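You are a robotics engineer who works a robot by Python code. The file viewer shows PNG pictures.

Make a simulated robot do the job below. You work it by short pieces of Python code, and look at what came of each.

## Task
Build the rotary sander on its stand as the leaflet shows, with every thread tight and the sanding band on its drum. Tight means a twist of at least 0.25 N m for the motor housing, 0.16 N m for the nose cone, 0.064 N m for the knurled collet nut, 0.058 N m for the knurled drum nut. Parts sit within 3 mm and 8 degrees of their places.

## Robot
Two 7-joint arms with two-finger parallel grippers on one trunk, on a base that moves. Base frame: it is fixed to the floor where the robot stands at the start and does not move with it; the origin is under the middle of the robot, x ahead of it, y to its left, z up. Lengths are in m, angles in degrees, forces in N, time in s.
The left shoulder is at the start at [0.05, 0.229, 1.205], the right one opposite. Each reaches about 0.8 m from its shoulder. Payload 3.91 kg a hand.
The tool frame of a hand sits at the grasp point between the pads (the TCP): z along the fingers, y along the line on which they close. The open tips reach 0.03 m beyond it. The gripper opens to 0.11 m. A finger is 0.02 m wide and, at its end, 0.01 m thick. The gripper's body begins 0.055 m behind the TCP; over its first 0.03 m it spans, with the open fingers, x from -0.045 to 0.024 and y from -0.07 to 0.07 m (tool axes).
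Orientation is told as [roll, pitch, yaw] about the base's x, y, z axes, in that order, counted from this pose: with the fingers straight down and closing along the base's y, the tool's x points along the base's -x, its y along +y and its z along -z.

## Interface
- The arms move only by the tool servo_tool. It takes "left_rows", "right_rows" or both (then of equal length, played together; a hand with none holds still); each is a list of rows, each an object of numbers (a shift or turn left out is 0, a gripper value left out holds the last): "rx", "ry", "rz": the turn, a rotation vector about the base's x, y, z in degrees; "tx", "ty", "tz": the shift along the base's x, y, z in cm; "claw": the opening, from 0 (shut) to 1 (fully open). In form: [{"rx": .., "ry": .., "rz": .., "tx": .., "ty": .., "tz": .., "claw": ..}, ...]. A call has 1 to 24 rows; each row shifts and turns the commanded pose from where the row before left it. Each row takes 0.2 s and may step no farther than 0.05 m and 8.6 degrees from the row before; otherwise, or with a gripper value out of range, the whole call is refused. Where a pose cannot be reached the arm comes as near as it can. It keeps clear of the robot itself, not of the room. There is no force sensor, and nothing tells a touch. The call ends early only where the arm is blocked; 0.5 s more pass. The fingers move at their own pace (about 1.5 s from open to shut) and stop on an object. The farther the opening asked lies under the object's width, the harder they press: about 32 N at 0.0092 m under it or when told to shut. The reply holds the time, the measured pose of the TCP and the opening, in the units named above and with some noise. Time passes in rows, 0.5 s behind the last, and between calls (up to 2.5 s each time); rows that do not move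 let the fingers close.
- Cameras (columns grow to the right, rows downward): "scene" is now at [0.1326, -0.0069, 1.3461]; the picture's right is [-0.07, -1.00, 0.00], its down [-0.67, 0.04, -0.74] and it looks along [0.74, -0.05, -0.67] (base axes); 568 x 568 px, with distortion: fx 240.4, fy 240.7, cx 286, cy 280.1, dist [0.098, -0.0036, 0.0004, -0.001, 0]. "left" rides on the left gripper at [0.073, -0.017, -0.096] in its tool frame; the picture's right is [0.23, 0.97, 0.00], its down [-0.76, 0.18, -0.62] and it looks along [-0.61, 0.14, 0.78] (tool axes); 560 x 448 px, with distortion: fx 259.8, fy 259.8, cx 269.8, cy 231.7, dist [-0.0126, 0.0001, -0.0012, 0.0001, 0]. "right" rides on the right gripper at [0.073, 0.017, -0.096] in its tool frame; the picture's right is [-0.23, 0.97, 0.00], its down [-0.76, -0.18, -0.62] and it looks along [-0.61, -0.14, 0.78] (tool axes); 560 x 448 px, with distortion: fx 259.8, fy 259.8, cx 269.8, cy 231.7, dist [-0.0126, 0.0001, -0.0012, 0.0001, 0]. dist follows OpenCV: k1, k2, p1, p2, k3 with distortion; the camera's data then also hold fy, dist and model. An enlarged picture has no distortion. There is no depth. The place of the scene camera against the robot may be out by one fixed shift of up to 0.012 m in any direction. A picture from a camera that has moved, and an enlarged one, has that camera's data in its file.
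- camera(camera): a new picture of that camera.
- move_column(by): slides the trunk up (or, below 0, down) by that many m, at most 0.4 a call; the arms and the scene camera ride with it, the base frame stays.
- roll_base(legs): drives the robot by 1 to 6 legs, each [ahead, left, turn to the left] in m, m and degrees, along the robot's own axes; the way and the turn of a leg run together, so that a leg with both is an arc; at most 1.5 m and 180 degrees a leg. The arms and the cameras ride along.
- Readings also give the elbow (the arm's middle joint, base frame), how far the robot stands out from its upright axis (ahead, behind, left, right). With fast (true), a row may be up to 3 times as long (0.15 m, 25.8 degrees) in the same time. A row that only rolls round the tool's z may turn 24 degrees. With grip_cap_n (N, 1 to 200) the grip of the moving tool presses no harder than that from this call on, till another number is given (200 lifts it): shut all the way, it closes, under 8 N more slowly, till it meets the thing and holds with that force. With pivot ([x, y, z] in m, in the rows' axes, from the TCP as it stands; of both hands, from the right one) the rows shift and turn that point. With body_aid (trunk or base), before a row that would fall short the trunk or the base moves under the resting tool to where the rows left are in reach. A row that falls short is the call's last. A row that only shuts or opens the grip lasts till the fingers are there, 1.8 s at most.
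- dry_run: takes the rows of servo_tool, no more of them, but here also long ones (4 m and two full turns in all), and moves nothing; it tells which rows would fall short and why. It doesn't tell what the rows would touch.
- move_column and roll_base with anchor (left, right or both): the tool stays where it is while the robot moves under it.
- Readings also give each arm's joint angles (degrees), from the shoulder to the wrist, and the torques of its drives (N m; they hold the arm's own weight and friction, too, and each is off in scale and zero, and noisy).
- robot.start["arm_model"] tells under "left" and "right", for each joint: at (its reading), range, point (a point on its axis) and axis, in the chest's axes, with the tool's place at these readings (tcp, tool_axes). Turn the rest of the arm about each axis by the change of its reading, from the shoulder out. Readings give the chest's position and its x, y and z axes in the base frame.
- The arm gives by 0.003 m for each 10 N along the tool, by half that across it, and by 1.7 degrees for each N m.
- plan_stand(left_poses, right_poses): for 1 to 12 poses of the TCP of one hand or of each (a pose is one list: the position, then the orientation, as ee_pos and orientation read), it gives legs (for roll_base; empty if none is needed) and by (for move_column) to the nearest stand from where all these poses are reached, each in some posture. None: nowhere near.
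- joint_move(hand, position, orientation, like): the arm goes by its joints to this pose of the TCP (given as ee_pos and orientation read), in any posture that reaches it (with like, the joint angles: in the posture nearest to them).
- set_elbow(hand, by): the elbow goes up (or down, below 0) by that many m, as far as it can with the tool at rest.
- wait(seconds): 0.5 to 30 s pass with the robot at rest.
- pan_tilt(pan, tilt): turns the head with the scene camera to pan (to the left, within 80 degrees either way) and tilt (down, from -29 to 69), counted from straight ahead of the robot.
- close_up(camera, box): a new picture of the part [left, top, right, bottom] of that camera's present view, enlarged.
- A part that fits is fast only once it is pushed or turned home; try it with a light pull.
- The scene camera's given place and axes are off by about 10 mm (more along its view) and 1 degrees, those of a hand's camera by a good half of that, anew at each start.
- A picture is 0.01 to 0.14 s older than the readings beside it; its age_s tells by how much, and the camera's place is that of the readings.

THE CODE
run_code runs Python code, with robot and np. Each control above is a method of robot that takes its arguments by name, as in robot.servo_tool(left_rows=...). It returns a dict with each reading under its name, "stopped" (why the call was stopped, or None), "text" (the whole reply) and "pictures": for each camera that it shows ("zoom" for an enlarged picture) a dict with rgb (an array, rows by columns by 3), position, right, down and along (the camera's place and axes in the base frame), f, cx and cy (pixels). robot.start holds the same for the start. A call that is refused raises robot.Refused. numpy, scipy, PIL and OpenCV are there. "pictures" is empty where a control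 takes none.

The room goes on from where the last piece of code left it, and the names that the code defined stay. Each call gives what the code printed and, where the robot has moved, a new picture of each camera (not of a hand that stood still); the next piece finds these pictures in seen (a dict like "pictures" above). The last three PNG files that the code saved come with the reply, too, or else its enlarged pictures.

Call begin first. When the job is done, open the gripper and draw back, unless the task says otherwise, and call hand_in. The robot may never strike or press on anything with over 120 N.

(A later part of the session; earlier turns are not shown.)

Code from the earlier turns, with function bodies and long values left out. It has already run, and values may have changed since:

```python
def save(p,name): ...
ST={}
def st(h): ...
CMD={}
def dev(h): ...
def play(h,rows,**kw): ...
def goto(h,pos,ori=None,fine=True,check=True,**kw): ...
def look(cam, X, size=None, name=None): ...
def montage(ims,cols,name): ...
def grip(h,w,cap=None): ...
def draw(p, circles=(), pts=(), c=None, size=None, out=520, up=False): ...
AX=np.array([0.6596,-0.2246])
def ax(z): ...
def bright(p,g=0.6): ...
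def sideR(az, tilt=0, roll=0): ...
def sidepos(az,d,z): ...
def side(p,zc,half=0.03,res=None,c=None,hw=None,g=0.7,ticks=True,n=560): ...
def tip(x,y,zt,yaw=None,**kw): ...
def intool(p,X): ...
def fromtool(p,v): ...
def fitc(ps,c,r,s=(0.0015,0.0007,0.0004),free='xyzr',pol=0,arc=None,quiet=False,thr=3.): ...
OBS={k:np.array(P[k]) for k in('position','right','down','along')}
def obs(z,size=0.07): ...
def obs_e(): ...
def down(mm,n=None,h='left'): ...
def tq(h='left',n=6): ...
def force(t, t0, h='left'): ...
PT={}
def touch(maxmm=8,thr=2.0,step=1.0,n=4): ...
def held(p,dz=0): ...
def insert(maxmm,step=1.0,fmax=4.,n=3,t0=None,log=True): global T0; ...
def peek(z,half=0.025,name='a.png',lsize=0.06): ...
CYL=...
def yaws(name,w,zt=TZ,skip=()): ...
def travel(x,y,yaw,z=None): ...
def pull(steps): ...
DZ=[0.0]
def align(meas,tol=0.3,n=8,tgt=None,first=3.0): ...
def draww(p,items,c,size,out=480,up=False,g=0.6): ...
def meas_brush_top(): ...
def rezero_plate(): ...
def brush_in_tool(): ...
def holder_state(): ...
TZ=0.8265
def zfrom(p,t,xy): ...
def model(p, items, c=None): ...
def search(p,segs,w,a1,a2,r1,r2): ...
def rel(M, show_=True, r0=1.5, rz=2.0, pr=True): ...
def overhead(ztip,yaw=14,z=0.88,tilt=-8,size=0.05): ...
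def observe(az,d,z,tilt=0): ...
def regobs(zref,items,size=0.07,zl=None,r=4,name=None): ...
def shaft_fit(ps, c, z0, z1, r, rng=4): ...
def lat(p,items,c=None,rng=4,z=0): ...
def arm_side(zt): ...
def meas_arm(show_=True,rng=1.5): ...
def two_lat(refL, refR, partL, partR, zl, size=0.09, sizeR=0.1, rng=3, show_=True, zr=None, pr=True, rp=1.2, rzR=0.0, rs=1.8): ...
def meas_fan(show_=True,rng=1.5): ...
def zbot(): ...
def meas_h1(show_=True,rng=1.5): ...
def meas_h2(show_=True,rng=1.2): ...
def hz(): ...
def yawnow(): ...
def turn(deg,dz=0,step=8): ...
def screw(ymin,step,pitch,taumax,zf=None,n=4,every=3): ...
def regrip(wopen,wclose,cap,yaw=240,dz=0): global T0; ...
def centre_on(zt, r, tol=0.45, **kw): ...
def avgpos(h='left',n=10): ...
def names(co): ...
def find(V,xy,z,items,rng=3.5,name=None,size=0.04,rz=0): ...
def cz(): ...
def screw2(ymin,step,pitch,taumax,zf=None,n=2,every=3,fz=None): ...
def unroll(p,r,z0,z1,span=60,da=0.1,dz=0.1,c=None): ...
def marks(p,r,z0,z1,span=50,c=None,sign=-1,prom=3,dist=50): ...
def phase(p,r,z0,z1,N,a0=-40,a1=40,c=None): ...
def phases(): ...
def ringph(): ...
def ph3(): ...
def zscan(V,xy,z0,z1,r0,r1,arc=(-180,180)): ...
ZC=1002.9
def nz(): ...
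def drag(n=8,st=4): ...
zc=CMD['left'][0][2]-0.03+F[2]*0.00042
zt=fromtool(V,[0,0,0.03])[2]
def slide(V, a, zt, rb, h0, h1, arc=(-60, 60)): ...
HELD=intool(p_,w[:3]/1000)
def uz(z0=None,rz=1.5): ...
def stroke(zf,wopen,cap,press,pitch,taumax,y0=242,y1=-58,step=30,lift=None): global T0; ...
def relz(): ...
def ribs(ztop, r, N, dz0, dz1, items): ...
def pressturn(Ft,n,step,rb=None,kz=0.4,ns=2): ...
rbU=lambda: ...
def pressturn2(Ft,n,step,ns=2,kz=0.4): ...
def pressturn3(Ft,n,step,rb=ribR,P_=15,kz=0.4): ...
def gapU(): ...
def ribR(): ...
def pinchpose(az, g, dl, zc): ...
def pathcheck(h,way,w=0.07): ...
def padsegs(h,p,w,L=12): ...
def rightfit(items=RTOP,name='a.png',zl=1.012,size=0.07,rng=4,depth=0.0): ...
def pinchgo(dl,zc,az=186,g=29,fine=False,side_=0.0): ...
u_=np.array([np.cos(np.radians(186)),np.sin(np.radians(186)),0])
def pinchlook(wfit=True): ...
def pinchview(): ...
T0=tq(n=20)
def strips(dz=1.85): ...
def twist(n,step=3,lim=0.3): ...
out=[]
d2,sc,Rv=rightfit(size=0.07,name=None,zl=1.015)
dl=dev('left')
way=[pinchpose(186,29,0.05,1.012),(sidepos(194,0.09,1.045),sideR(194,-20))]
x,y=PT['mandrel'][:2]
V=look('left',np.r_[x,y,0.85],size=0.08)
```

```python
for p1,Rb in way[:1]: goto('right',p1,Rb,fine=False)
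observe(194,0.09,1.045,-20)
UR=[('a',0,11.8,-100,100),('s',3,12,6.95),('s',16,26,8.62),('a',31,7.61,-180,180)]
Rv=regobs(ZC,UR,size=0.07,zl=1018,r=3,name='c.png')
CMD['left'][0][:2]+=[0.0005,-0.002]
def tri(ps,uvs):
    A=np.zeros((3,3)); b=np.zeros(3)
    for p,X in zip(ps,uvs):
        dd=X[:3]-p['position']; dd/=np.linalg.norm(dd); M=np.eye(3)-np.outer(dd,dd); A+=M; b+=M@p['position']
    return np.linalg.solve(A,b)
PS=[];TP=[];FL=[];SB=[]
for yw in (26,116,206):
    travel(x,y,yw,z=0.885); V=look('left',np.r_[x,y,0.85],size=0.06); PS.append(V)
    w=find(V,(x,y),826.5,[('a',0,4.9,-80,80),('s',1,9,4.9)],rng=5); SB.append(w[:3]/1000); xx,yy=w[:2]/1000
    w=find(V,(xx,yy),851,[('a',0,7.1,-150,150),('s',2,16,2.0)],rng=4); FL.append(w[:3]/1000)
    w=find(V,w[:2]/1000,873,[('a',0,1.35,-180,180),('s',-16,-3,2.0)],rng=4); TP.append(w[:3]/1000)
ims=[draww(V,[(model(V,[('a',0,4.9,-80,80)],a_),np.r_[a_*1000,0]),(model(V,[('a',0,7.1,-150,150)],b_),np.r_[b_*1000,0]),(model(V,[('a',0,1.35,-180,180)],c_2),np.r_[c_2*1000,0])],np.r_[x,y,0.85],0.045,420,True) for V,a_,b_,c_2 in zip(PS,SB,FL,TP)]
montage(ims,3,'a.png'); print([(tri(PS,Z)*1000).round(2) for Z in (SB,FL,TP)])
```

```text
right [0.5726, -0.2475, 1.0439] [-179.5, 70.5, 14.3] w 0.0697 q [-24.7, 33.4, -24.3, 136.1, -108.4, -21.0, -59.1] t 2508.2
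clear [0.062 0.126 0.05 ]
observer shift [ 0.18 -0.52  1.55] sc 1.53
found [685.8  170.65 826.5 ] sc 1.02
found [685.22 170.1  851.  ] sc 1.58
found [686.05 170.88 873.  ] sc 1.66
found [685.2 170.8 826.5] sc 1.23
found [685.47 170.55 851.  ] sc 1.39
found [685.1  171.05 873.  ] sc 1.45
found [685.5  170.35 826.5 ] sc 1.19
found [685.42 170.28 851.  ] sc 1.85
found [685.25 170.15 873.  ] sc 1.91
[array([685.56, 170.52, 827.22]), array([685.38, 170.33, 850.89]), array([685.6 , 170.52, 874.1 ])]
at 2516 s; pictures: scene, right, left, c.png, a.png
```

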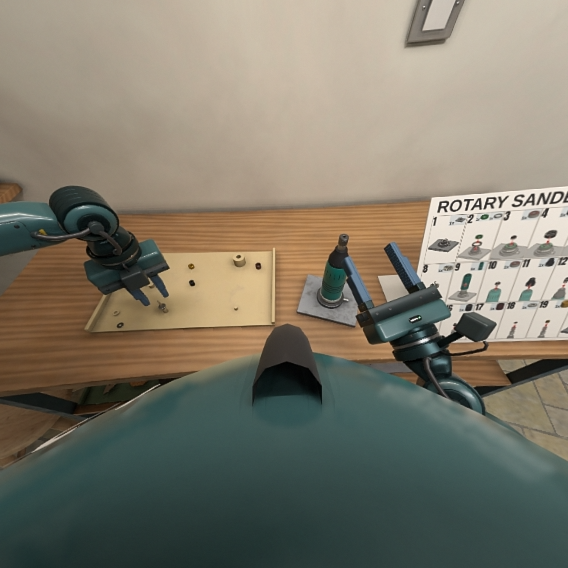

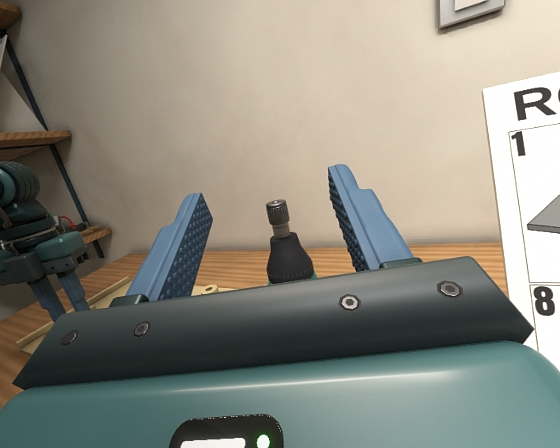

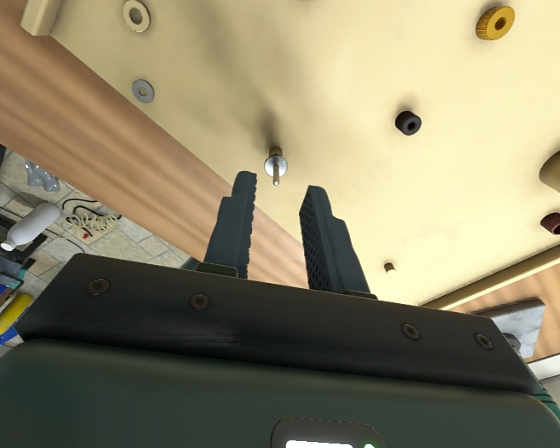

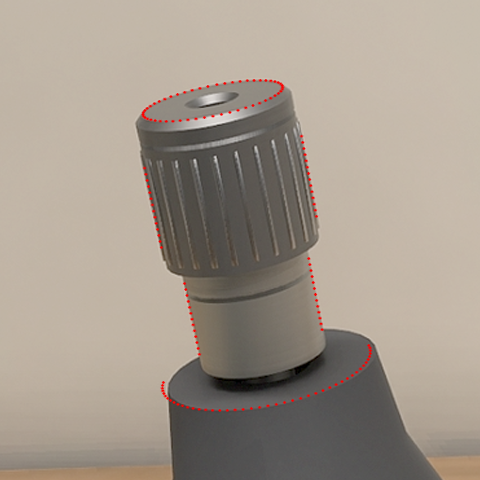

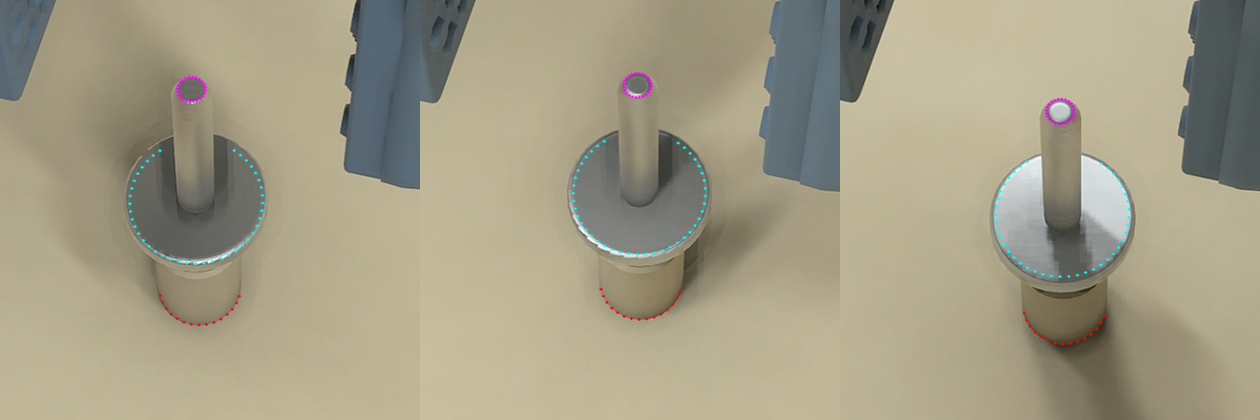

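```python
x,y=0.6855,0.1704; travel(x,y,116,z=0.885); grip('left',0.014,cap=200); tip(x,y,0.8545)
FLG=[('a',0,7.1,-110,110),('a',-0.4,7.5,-80,80)]
V=look('left',np.r_[x,y,0.855],size=0.045); w=find(V,(x,y),874,[('a',0,1.2,-180,180),('s',-16,-3,2.0)],rng=2,name='b.png',size=0.04); vv_=intool(V,w[:3]/1000); print(vv_*1000)
dd=w[:2]/1000-CMD['left'][0][:2]
if np.linalg.norm(dd)>0.0005: play('left',[dict(tx=float(dd[0]*100),ty=float(dd[1]*100),tz=0.15),dict(tz=-0.15)])
T0=tq(n=6); print(grip('left',0.0,cap=20)); print(force(tq(),T0).round(1))
pull([2,3,4,4,5,10])
X=CMD['left'][0]+CMD['left'][1]@np.array([0,0,0.035]); p_=look('left',X,size=0.05); save(draw(bright(p_),c=X,size=0.04,up=True),'a.png')
```

```text
found [685.42 170.6  874.  ] sc 1.54
[-0.1716 -0.0117 10.5008]
0.0028
[0.1 0.  0.2]
+2:(-0.0,-0.1,-0.4) +3:(-0.2,0.0,0.5) +4:(-0.0,0.1,0.5) +4:(-0.1,0.0,0.5) +5:(-0.0,0.0,0.2) +10:(-0.1,0.0,0.7) [ 1.6  1.2 -0.1]
at 2536 s; pictures: scene, left, b.png, a.png
```

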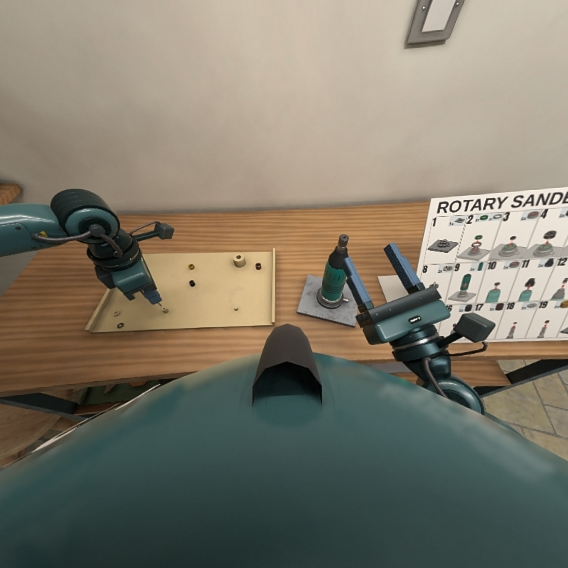

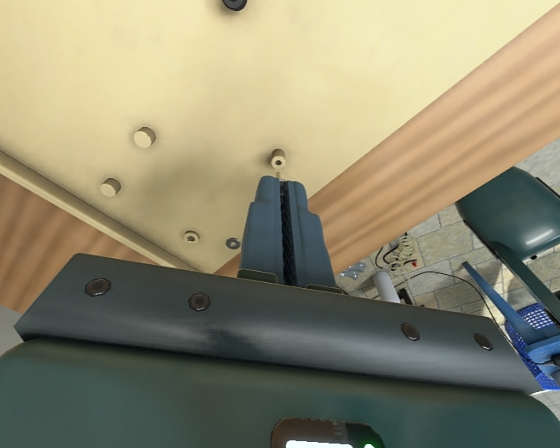

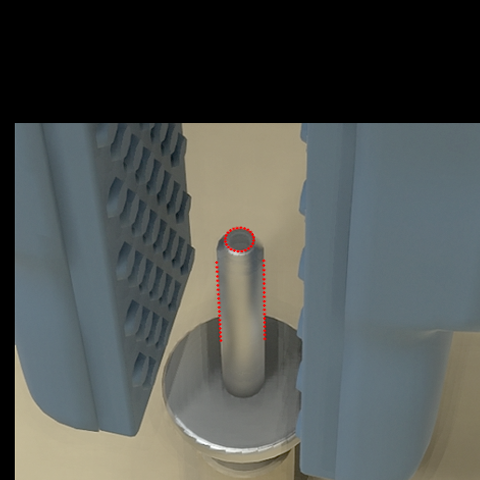

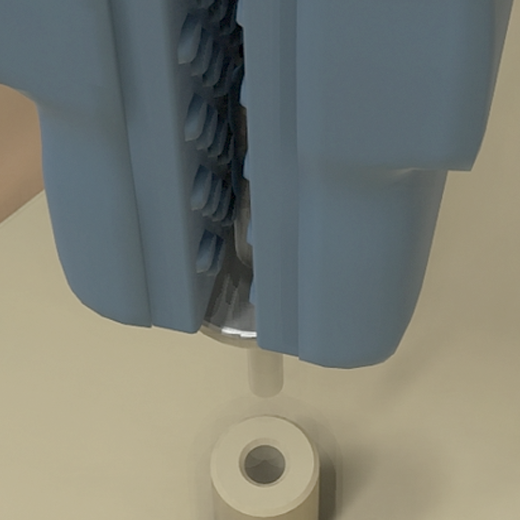

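```python
CYL['mandrel']=[(0.005,0.843)]
travel(AX[0],AX[1],36); tip(AX[0],AX[1],1.068); print(dev('left').round(1))
Rv=regobs(ZC,UR,size=0.07,zl=1018,r=2)
Ra=obs(1.048,0.06); s1=side(Ra,1.048,0.022,n=520)
turn(90,step=12); Rb=obs(1.048,0.06); s2=side(Rb,1.048,0.022,n=520)
for Rv in (Ra,Rb):
    print([lat(Rv,[('s',z,z+4,1.58)],rng=4)[0].round(2) for z in (1042,1047,1052,1056)],lat(Rv,[('a',1033.9,7.61,-180,180),('a',1033.9,3.0,-180,180)],rng=2)[0].round(2))
L=look('left',ax(1.04),size=0.04)
montage([s1,s2,draw(bright(L),c=ax(1.04),size=0.032,out=520,up=True)],3,'a.png')
```

```text
[-0.2  1.7 -0.3  0.4 -0.1 -0.6]
observer shift [-0.12  0.35 -0.08] sc 1.53
[np.float64(-0.22), np.float64(-0.22), np.float64(-0.22), np.float64(-0.25)] -0.02
[np.float64(-0.53), np.float64(-0.55), np.float64(-0.6), np.float64(-0.62)] 0.02
at 2544 s; pictures: scene, left, a.png
```

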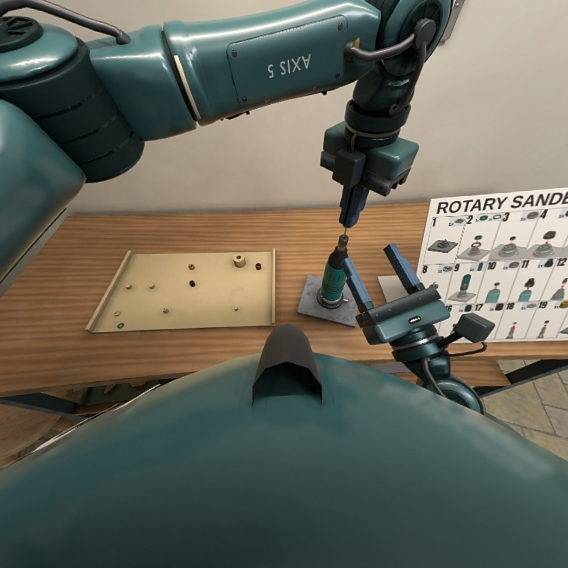

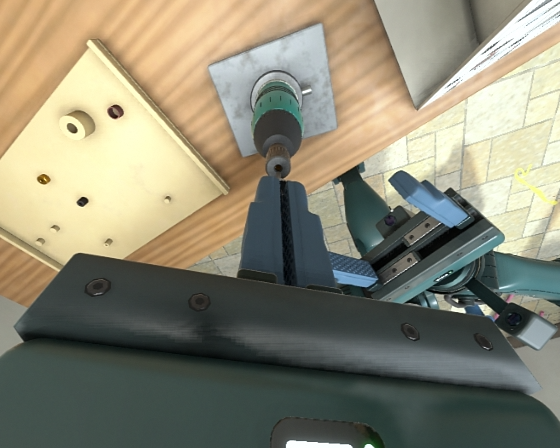

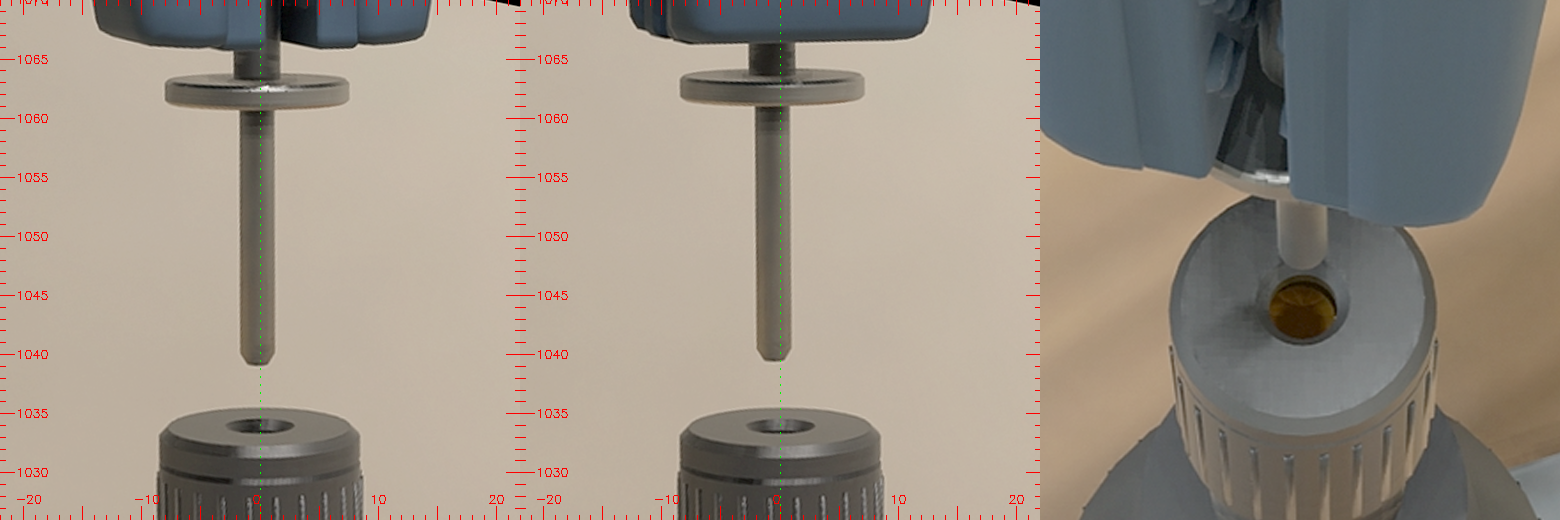

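```python
e=obs_e(); play('left',[dict(tx=float(e[0]*0.045),ty=float(e[1]*0.045))]); down(3,1)
Rv=obs(1.045,0.06); print(lat(Rv,[('s',1039,1055,1.48)],rng=3)[0].round(2))
tot,F=insert(24,1,3.5,n=2)
Rv=obs(1.04,0.06); L=look('left',ax(1.04),size=0.04)
montage([side(Rv,1.04,0.022,n=520),draw(bright(L),c=ax(1.04),size=0.032,out=520,up=True)],2,'a.png')
```

```text
-0.5
1:(-0.0,0.0,0.6) 2:(-0.1,-0.2,-0.2) 3:(0.1,-0.2,0.3) 4:(-0.2,-0.1,0.2) 5:(-0.1,-0.2,-0.1) 6:(-0.1,-0.1,-0.6) 7:(-0.1,-0.0,-0.4) 8:(-0.0,-0.2,-0.5) 9:(0.0,-0.1,0.0) 10:(-0.0,-0.2,0.1) 11:(0.1,-0.1,-0.1) 12:(-0.1,-0.0,-0.0) 13:(-0.2,-0.1,0.2) 14:(0.0,-0.1,-0.4) 15:(-0.2,0.1,0.3) 16:(-0.0,0.0,-0.4) 17:(-0.1,0.1,-0.2) 18:(-0.1,0.2,0.0) 19:(0.0,-0.2,0.1) 20:(-0.1,0.1,-0.4) 21:(0.1,0.1,2.3) 22:(-0.3,0.1,5.0)
tip z cmd 1043.0 dev [0.9 0.4 2.6]
at 2571 s; pictures: scene, left, a.png
```

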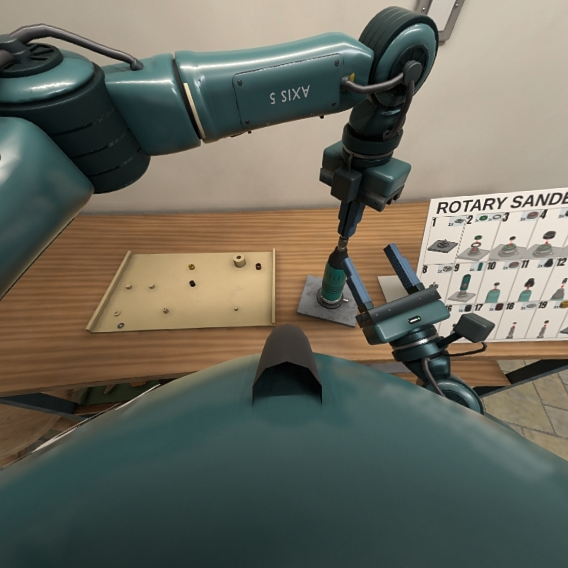

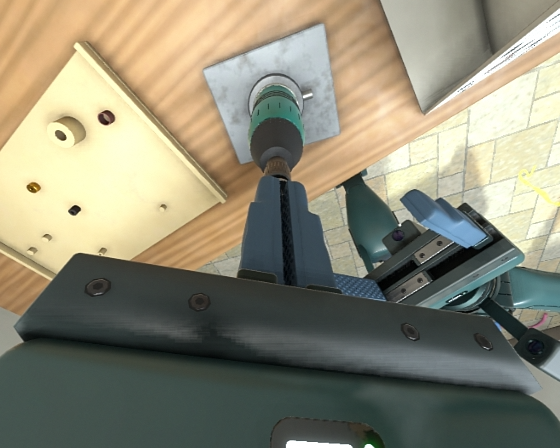

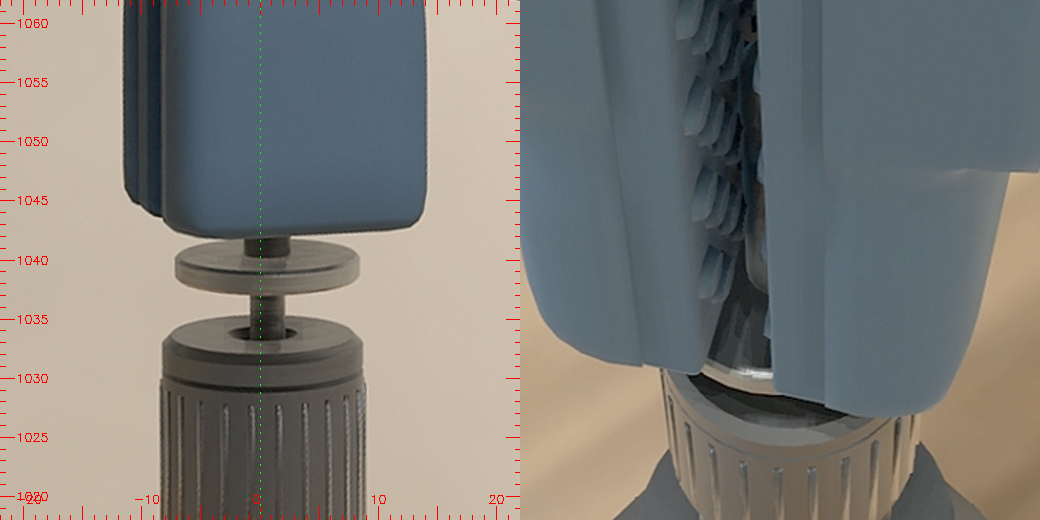

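```python
def mz():
    Rv=obs(1.025,0.075); e=obs_e()
    wr,s=search(Rv,model(Rv,[('a',0,11.8,-90,90)]),np.r_[AX*1000,ZC,0],e,(0,0,1),2,2); o=wr[2]-ZC
    wn,s=search(Rv,model(Rv,[('a',-16.8,8.5,-70,70),('s',-14,-5,8.62),('a',0,7.61,-100,100)]),np.r_[AX*1000,1035+o,0],e,(0,0,1),2,2.2)
    wf,s=search(Rv,model(Rv,[('a',-2,7.5,-80,80),('a',0,7.5,100,130),('a',0,7.5,-130,-100),('a',-0.3,7.8,-80,80)]),np.r_[AX*1000,1041.7+o,0],e,(0,0,1),2,2.2)
    return Rv,round(wn[2]-o,2),round(wf[2]-o,2)
print(mz()[1:]); tot,F=insert(4,1,12,n=2,t0=T0); print(mz()[1:])
pull([3,2,1,1]); print(mz()[1:]); pull([1,1]); Rv,*z=mz(); print(z); save(side(Rv,1.025,0.025),'a.png')
```

```text
(np.float64(1033.8), np.float64(1040.65))
1:(-0.4,0.3,6.7) 2:(-0.2,0.3,8.3) 3:(-0.5,0.5,10.5) 4:(-0.2,-0.1,11.9)
tip z cmd 1039.0 dev [-0.7 -0.6  6. ]
(np.float64(1033.7), np.float64(1040.53))
+3:(-0.3,0.2,6.4) +2:(0.0,-0.2,4.6) +1:(-0.0,0.1,4.2) +1:(0.1,0.2,4.4) [0.1 0.6 1.5]
(np.float64(1033.62), np.float64(1043.23))
+1:(0.2,0.2,3.9) +1:(0.2,-0.6,0.0) [ 0.4  1.5 -1.1]
[np.float64(1033.8), np.float64(1043.82)]
at 2586 s; pictures: scene, left, a.png
```

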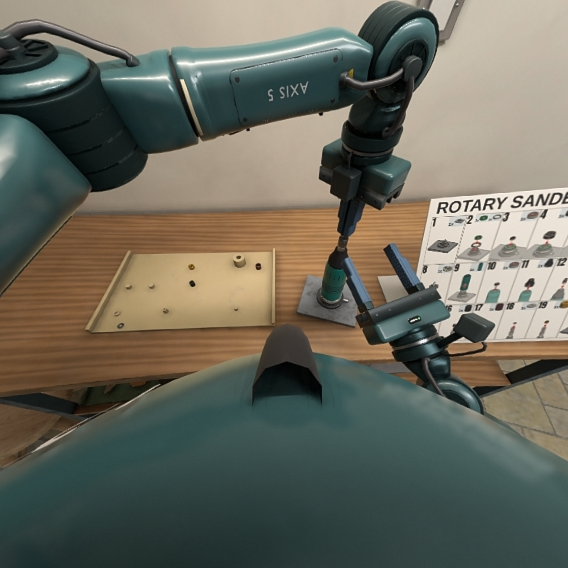

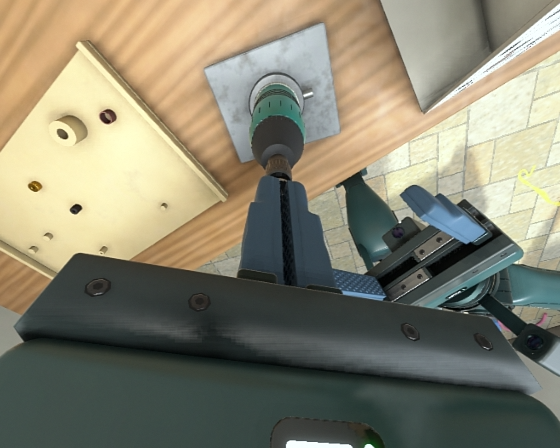

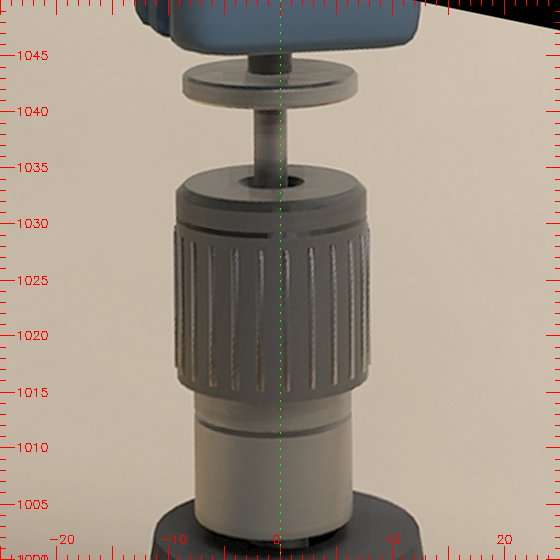

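```python
def logstep(dz,n):
    for i in range(n):
        down(dz,1); F=force(tq(n=4),T0); print(dz,F.round(1),mz()[1:],'hand',ST['left_ee_pos'][2],'chest',ST['chest position'][2])
        if F[2]>19: break
T0=tq(n=10); print(mz()[1:],ST['chest position'])
logstep(1,5); logstep(2,5); logstep(-3,2); logstep(-1,6)
```

```text
(np.float64(1033.77), np.float64(1043.78)) [0.2382, -0.0598, 1.2043]
1 [-0.   0.2  2.4] (np.float64(1033.72), np.float64(1043.77)) hand 1.0769 chest 1.2043
1 [-0.4  0.5  4.6] (np.float64(1033.77), np.float64(1043.75)) hand 1.0788 chest 1.2043
1 [-0.4  0.4  6. ] (np.float64(1033.65), np.float64(1043.65)) hand 1.0788 chest 1.2043
1 [-0.1  0.6  8.2] (np.float64(1033.55), np.float64(1043.58)) hand 1.0788 chest 1.2043
1 [-0.4  0.9 10.3] (np.float64(1033.68), np.float64(1043.65)) hand 1.0788 chest 1.2047
2 [-0.3  0.5 13.1] (np.float64(1033.5), np.float64(1043.5)) hand 1.0784 chest 1.2047
2 [ 0.1  0.6 13.2] (np.float64(1033.42), np.float64(1043.43)) hand 1.0756 chest 1.2047
2 [ 0.1  0.8 15.9] (np.float64(1033.43), np.float64(1043.42)) hand 1.0754 chest 1.2047
2 [-0.4  0.6 19.7] (np.float64(1033.42), np.float64(1043.4)) hand 1.0754 chest 1.2045
-3 [-0.1  0.6 13.2] (np.float64(1033.55), np.float64(1043.5)) hand 1.0754 chest 1.2045
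-3 [-0.2  0.5  7.7] (np.float64(1033.67), np.float64(1043.68)) hand 1.0756 chest 1.2055
-1 [-0.2  0.4  6.2] (np.float64(1033.65), np.float64(1043.68)) hand 1.0756 chest 1.2055
-1 [-0.   0.4  4.1] (np.float64(1033.68), np.float64(1043.68)) hand 1.0756 chest 1.2055
-1 [-0.3  0.4  2.5] (np.float64(1033.88), np.float64(1043.82)) hand 1.0757 chest 1.2055
-1 [-0.3  0.4 -0.3] (np.float64(1033.88), np.float64(1043.88)) hand 1.0757 chest 1.2053
-1 [-0.1  0.4 -2.7] (np.float64(1034.25), np.float64(1042.68)) hand 1.076 chest 1.2053
-1 [-0.2  0.4 -2.3] (np.float64(1034.18), np.float64(1042.58)) hand 1.0759 chest 1.2053
at 2617 s; pictures: scene, 6968_zoom.png, 6974_zoom.png, 6980_zoom.png
```

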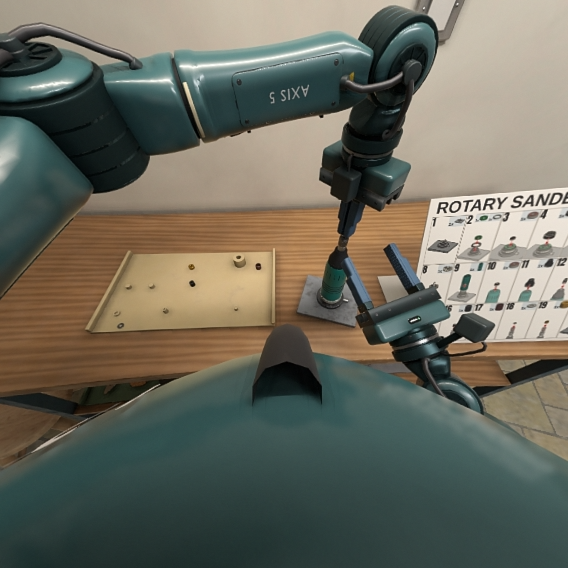

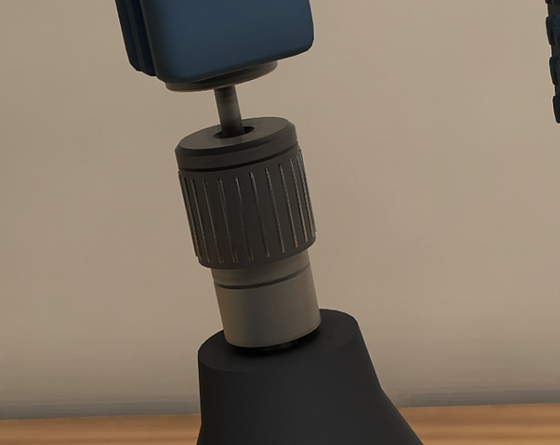

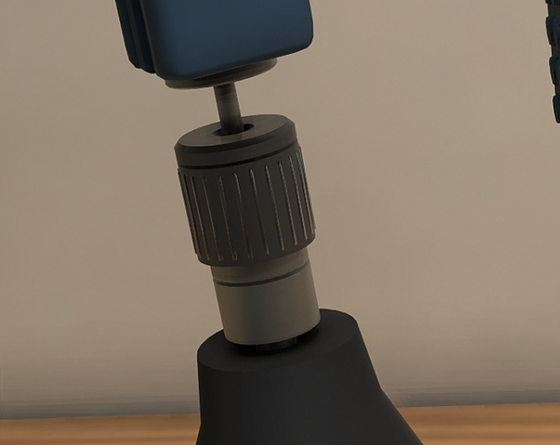

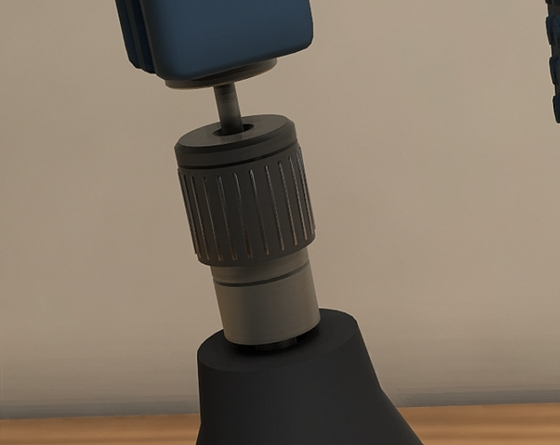

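```python
down(2.5,1); print(force(tq(n=4),T0).round(1)); down(-1,1); grip('left',0.024,cap=200)
play('left',[dict(tz=2.0)]*2); dl=dev('left'); print(dl.round(1)); CMD['left'][0]+=np.r_[dl[0]*0.6,dl[1]*0.6,dl[2]-0.9]/1000
TOP=1.068; SAFE=1.095
Rv=regobs(ZC,UR[:3],size=0.07,zl=1018,r=2); Rv=obs(1.04,0.09); save(side(Rv,1.04,0.035),'b.png')
yaws('drum',0.024)
x,y=PT['drum'][:2]; travel(x,y,36); tip(x,y,0.86); print(dev('left').round(1))
V=look('left',np.r_[x,y,0.835],size=0.05); save(draw(bright(V),c=np.r_[x,y,0.835],size=0.035,up=True,out=640),'a.png')
```

```text
[0.3 0.4 1.9]
[-0.4  0.3 -0.7  0.3 -0.2 -0.9]
observer shift [-0.06  0.16  2.  ] sc 1.39
drum -30:32dnut -15:39dnut 0:43dnut 15:42dnut 30:38dnut 45:31dnut 60:26dnut 75:23dnut 90:25dnut 105:25dnut 120:24dnut 135:26dnut 150:32dnut 165:39dnut 180:43dnut 195:42dnut 210:38dnut 225:31dnut 240:26dnut 255:23dnut 270:25dnut
[ 0.1  0.6  1.1 -0.1 -0.1 -0.5]
at 2628 s; pictures: scene, left, b.png, a.png
```

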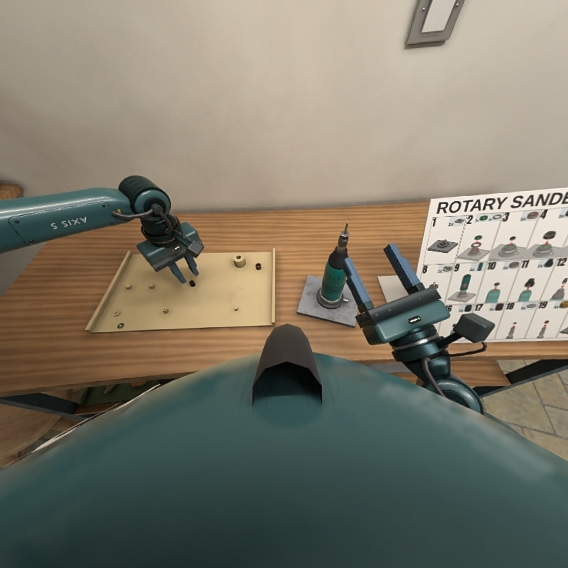

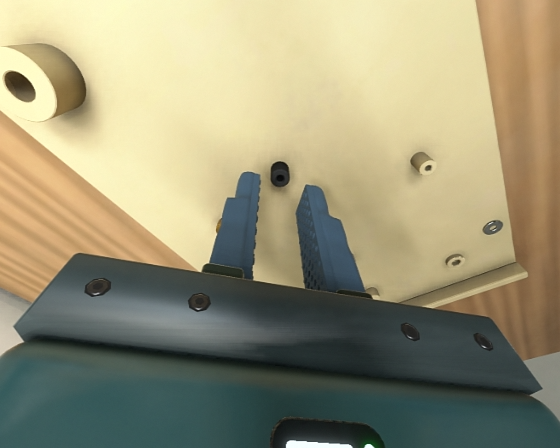

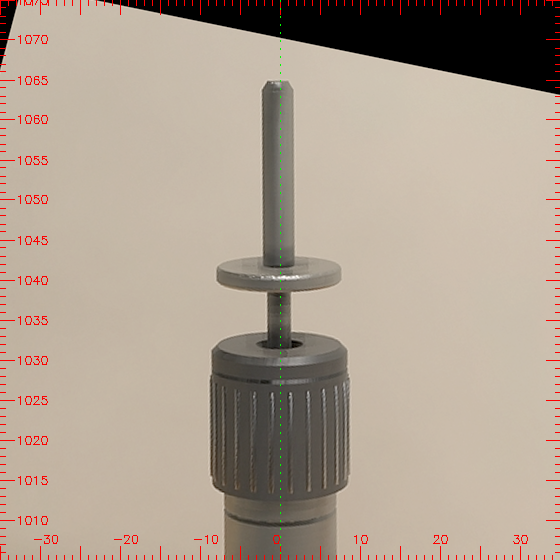

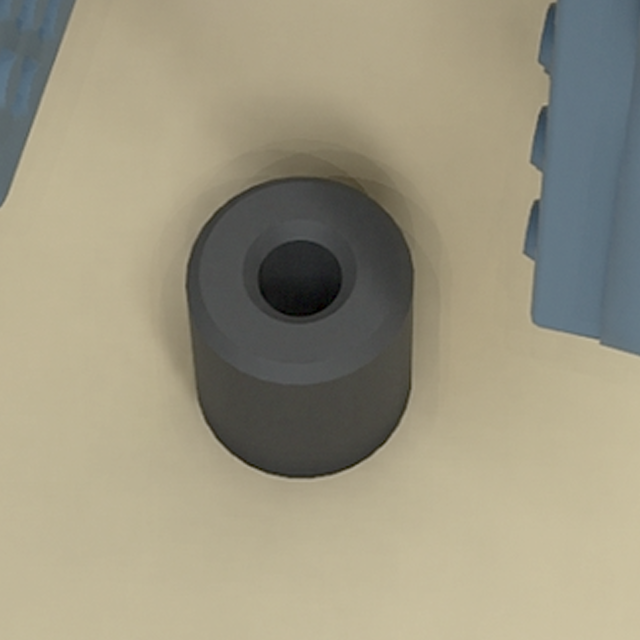

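```python
OBS['position']=OBS['position']+[0,0,0.002]
UR2=[('a',0,11.8,-100,100),('s',3,12,6.95),('s',16,26,8.62),('a',31,7.61,-150,150),('a',14.2,8.5,-70,70)]
Rv=regobs(ZC,UR2,size=0.07,zl=1018,r=1.5); Rv=obs(1.05,0.07); s1=side(Rv,1.05,0.022)
def measure_part(xy,h,items,rb,rt,hr,rng=4):
    global V,zc,zt
    x,y=xy[:2]; V=look('left',np.r_[x,y,TZ+h/2000],size=0.05); w=find(V,(x,y),826.5+h,items,rng=rng); x,y=w[:2]/1000
    tip(x,y,TZ+0.004); F=touch(thr=1.5); zc=CMD['left'][0][2]-0.03+F[2]*0.00042
    V=look('left',np.r_[x,y,TZ+h/2000],size=0.04); zt=fromtool(V,[0,0,0.03])[2]
    w=find(V,(x,y),zt*1000+h,items,rng=3); a=fitc(V,w[:3]/1000,rt/1000,free='xyr',s=(0.0005,0.0003),thr=1.5)
    c1,h1,k=slide(V,a,zt,rb,*hr); print(c1,h1,a[3]*k,zc)
    im=draw(bright(V),[np.r_[c1,a[3]*k],np.r_[c1[:2],zt,rb/1000*k]],c=np.r_[c1[:2],zt+h1/2000],size=0.028,up=True,out=560); return c1,h1,im
DRUM=[('a',0,2.9,-180,180),('a',-0.7,2.25,-180,180),('a',-0.6,5.9,100,260)]
c_1,h,im=measure_part((x,y),13,DRUM,5.6,2.9,(10,16))
montage([s1,im],2,'a.png')
```

```text
observer shift [ 0.02 -0.05 -0.05] sc 1.43
found [757.63 117.13 839.5 ] sc 1.02
touch after 4.0 F [0.3 0.4 2.3] tip z cmd 826.5
found [757.88 116.85 839.5 ] sc 1.06
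circle [757.97 116.95 839.5    2.94] n 79 inl 54 mad 0.071
[(np.float64(14.1), 1.71), (np.float64(13.5), 0.63), (np.float64(13.0), 0.41)]
[0.7575 0.1164 0.8406] 14.099999999999985 0.002916421340056422 0.8274859923689016
at 2638 s; pictures: scene, left, a.png
```

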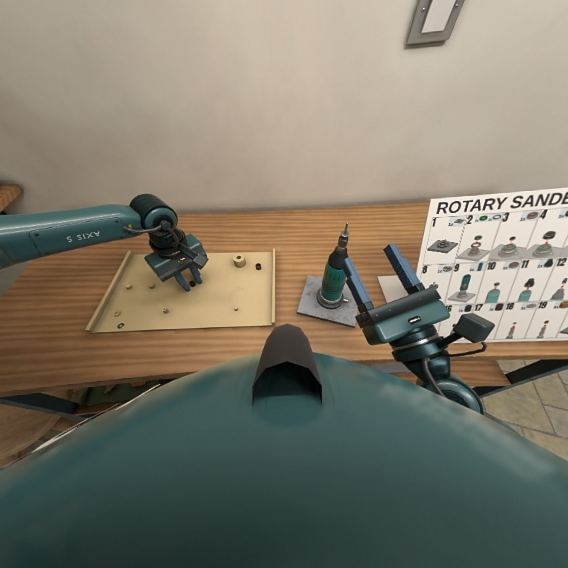

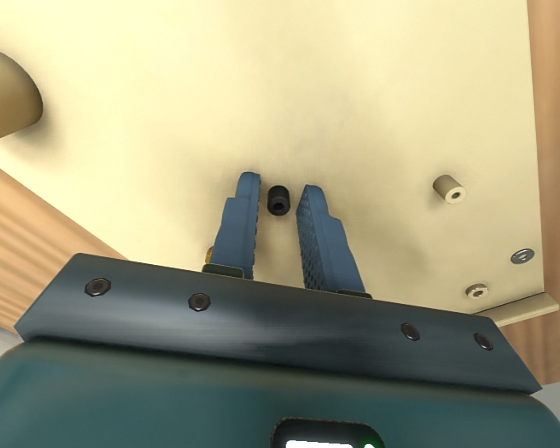

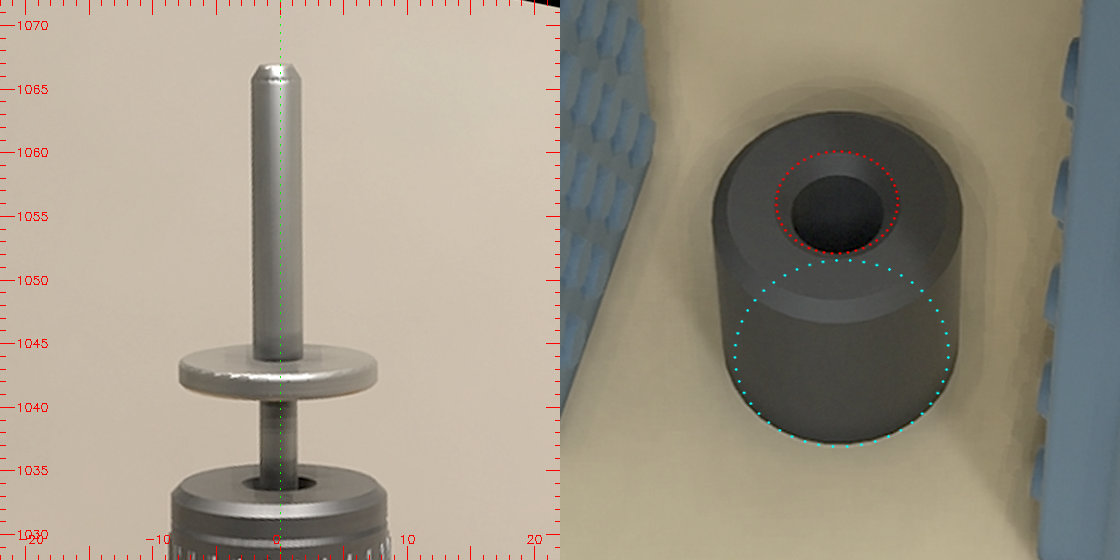

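```python
x,y=c_1[:2]+np.array([0.0002,0.0002]); tip(x,y,zc+0.004); T0=tq(n=6); print(grip('left',0.0,cap=12)); print(force(tq(),T0).round(1))
pull([3,7,15]); CYL.pop('drum')
def inhand(zt_,items,size=0.03,name='b.png'):
    global HELD
    X=CMD['left'][0]+CMD['left'][1]@np.array([0,0,zt_]); p_=look('left',X,size=size*1.2); X=fromtool(p_,[0,0,zt_])
    w=find(p_,X[:2],X[2]*1000,items,rng=1.5,name=name,size=size); HELD=intool(p_,w[:3]/1000); print('held',(HELD*1000).round(2),ST['left_gripper_width'])
inhand(0.034-0.0135,DRUM)
travel(AX[0],AX[1],126); tip(AX[0],AX[1],1.077); print(dev('left').round(1))
Rv=regobs(ZC,UR2,size=0.07,zl=1018,r=1.5)
peek(1.066,0.022,lsize=0.045)
```

```text
0.0118
[-0.1  0.  -0.5]
+3:(-0.2,0.1,0.2) +7:(-0.1,0.2,0.2) +15:(-0.2,0.3,-0.2) [-0.1  0.3  1.4]
found [757.62 116.07 865.99] sc 0.88
held [ 0.37 -0.35 20.5 ] 0.0118
[ 0.2 -0.6  1.   0.   0.1 -0.8]
observer shift [0.   0.   0.05] sc 1.38
at 2656 s; pictures: scene, left, b.png, a.png
```

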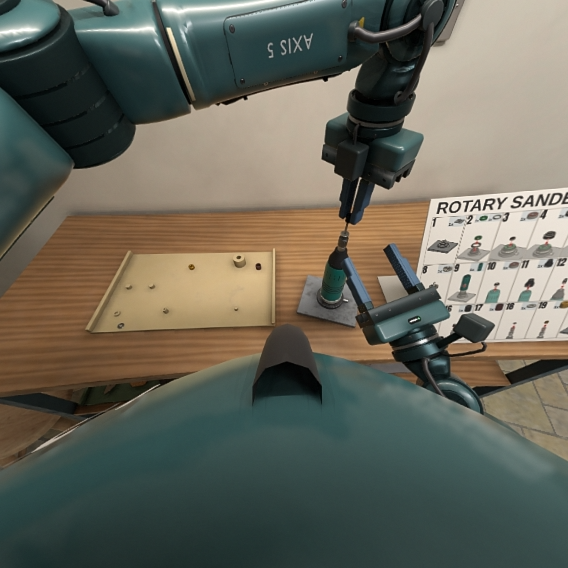

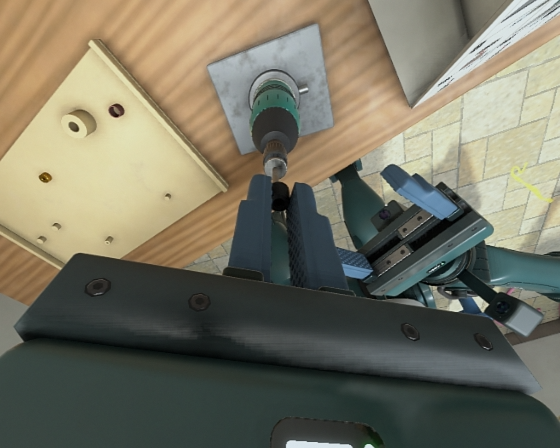

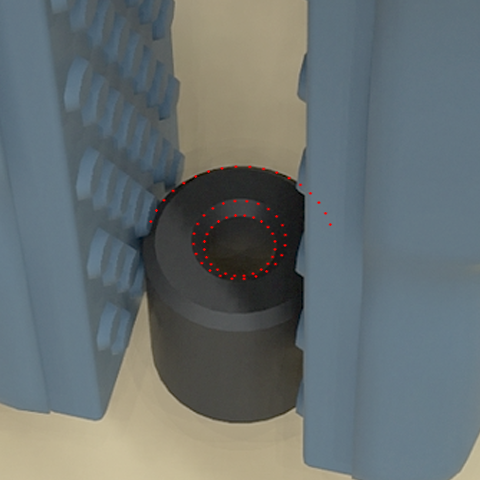

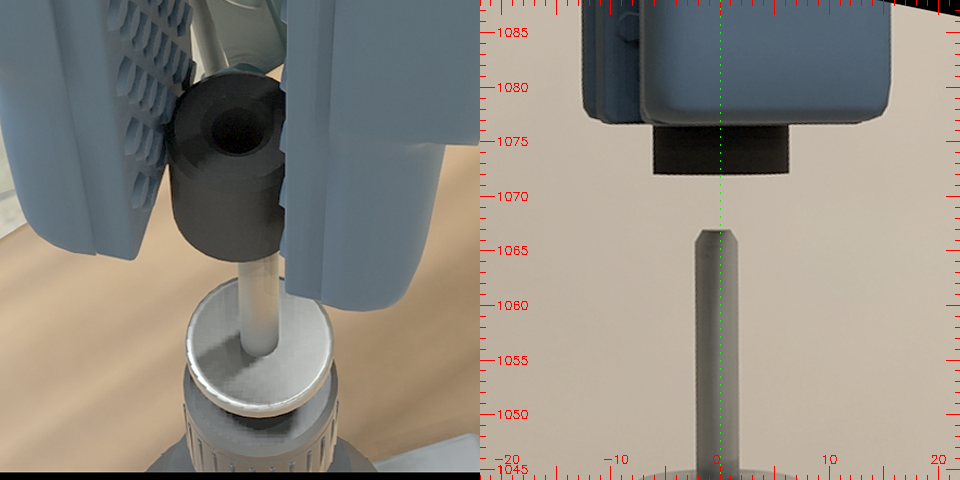

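```python
def twolat2(refL,partL,refR,partR,zl,size=0.055,rng=3.5,rzR=1.5,show_=True):
    # lateral offset of the part from the rod in each camera; partL counts from HELD, the rest is absolute
    L=look('left',ax(zl/1000),size=size); L['position']=L['position']+[0,0,DZ[0]]; Rv=obs(zl/1000,size)
    W0=np.r_[AX*1000,0,0]; sL=model(L,refL); wl,s1=search(L,sL,W0,(1,0,0),(0,1,0),rng,rng); L['position']=L['position']-np.r_[wl[:2]-W0[:2],0]/1000
    X=held(L); pL=model(L,partL,X); wp,s2=search(L,pL,np.r_[X*1000,0],(1,0,0),(0,1,0),0.8,0.8)
    dd=X[:2]-L['position'][:2]; dd/=np.linalg.norm(dd); eL=np.array([dd[1],-dd[0]]); dl=wp[:2]-W0[:2]
    a,s3,e=lat(Rv,refR,rng=2); pR=model(Rv,partR(X[2]*1000)); wq,s4=search(Rv,pR,np.r_[AX*1000+dl,0,0],e,(0,0,1),2,rzR); b=e[:2]@(wq[:2]-W0[:2])-a
    o=np.linalg.solve(np.array([eL,e[:2]]),np.array([eL@dl,b])); L['sres']=0
    print('off',o.round(2),'left alone',dl.round(2),'datum z %.1f'%(X[2]*1000+wq[2]),'rod %.2f'%a,'sc',np.round([s1,s2,s3,s4],1))
    if show_: montage([draww(L,[(sL,W0),(pL,wp)],ax(zl/1000),size*0.8,480,True),draww(Rv,[(model(Rv,refR),W0+np.r_[e*a,0]),(pR,wq)],ax(zl/1000),size*0.75,480)],2,'a.png')
    return np.r_[AX+o/1000,X[2]+wq[2]/1000],L,Rv
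DZ[0]=-0.0008
RODL=[('s',1045,1054,1.95),('a',1043.8,7.45,-100,100),('a',1043.4,7.8,-90,90)]; RODR=[('s',1056,1065,1.95)]
DRUM2=[('a',0,2.9,-180,180),('a',-0.7,2.25,-180,180),('a',-0.6,6.2,100,260),('a',-13.5,6.2,-40,60)]
mD=lambda s=True:twolat2(RODL,DRUM2,RODR,lambda z:[('s',z-13,z-10,6.2),('a',z-13.5,6.2,-80,80)],1064,show_=s)
Y,L,Rv=mD()
```

```text
off [-1.17 -0.84] left alone [-0.09 -1.7 ] datum z 1085.7 rod -0.27 sc [1.1 0.8 2.1 2.7]
at 2656 s; pictures: a.png
```

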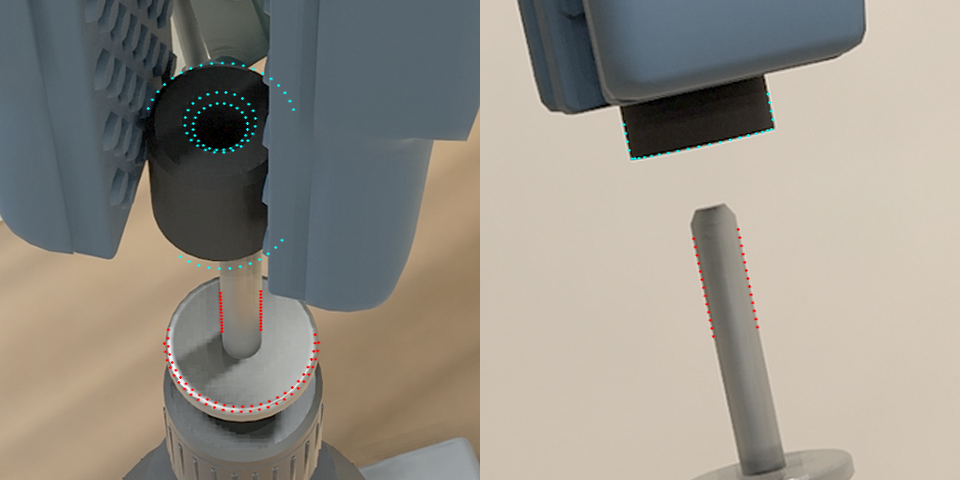

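```python
DRUM2=[('a',0,2.9,-180,180),('a',-0.7,2.25,-180,180),('a',-0.7,6.05,100,260),('a',-12.6,6.1,-40,60)]
play('left',[dict(tx=0.117,ty=0.084,tz=-0.15),dict(tz=-0.15)])
Y,L,Rv=align(mD,tol=0.45,n=4)
if np.linalg.norm(Y[:2]-AX)<0.0007:
    tot,F=insert(8,1,2.5,n=2)
    if tot>7.9: tot,F=insert(22,2,3,n=2,t0=T0)
Rv=obs(1.052,0.06); save(side(Rv,1.052,0.02),'b.png')
```

```text
off [0.6  0.14] left alone [0.76 0.02] datum z 1083.0 rod -0.27 sc [1.3 1.1 2.1 2.7]
off [-0.03 -0.14] left alone [ 0.8 -0.8] datum z 1083.3 rod -0.27 sc [1.2 1.1 2.1 2.7]
1:(0.2,0.1,-0.4) 2:(-0.1,0.0,-0.9) 3:(-0.1,0.1,-0.3) 4:(0.1,-0.1,-0.6) 5:(-0.1,-0.1,-0.0) 6:(-0.1,-0.1,-0.7) 7:(0.0,-0.0,-0.4) 8:(0.0,-0.1,-0.2)
tip z cmd 1066.0 dev [-0.1  0.2  0.2]
2:(0.2,-0.0,-0.1) 4:(0.0,0.1,-0.4) 6:(0.1,-0.2,-0.4) 8:(0.1,0.2,-0.7) 10:(0.0,0.0,-0.9) 12:(-0.0,0.1,-0.2) 14:(-0.0,0.1,-0.7) 16:(0.0,-0.1,-0.4) 18:(0.0,0.1,0.6) 20:(0.3,0.1,3.2)
tip z cmd 1046.0 dev [ 0.2 -1.4  3.8]
at 2680 s; pictures: scene, left, a.png, b.png
```

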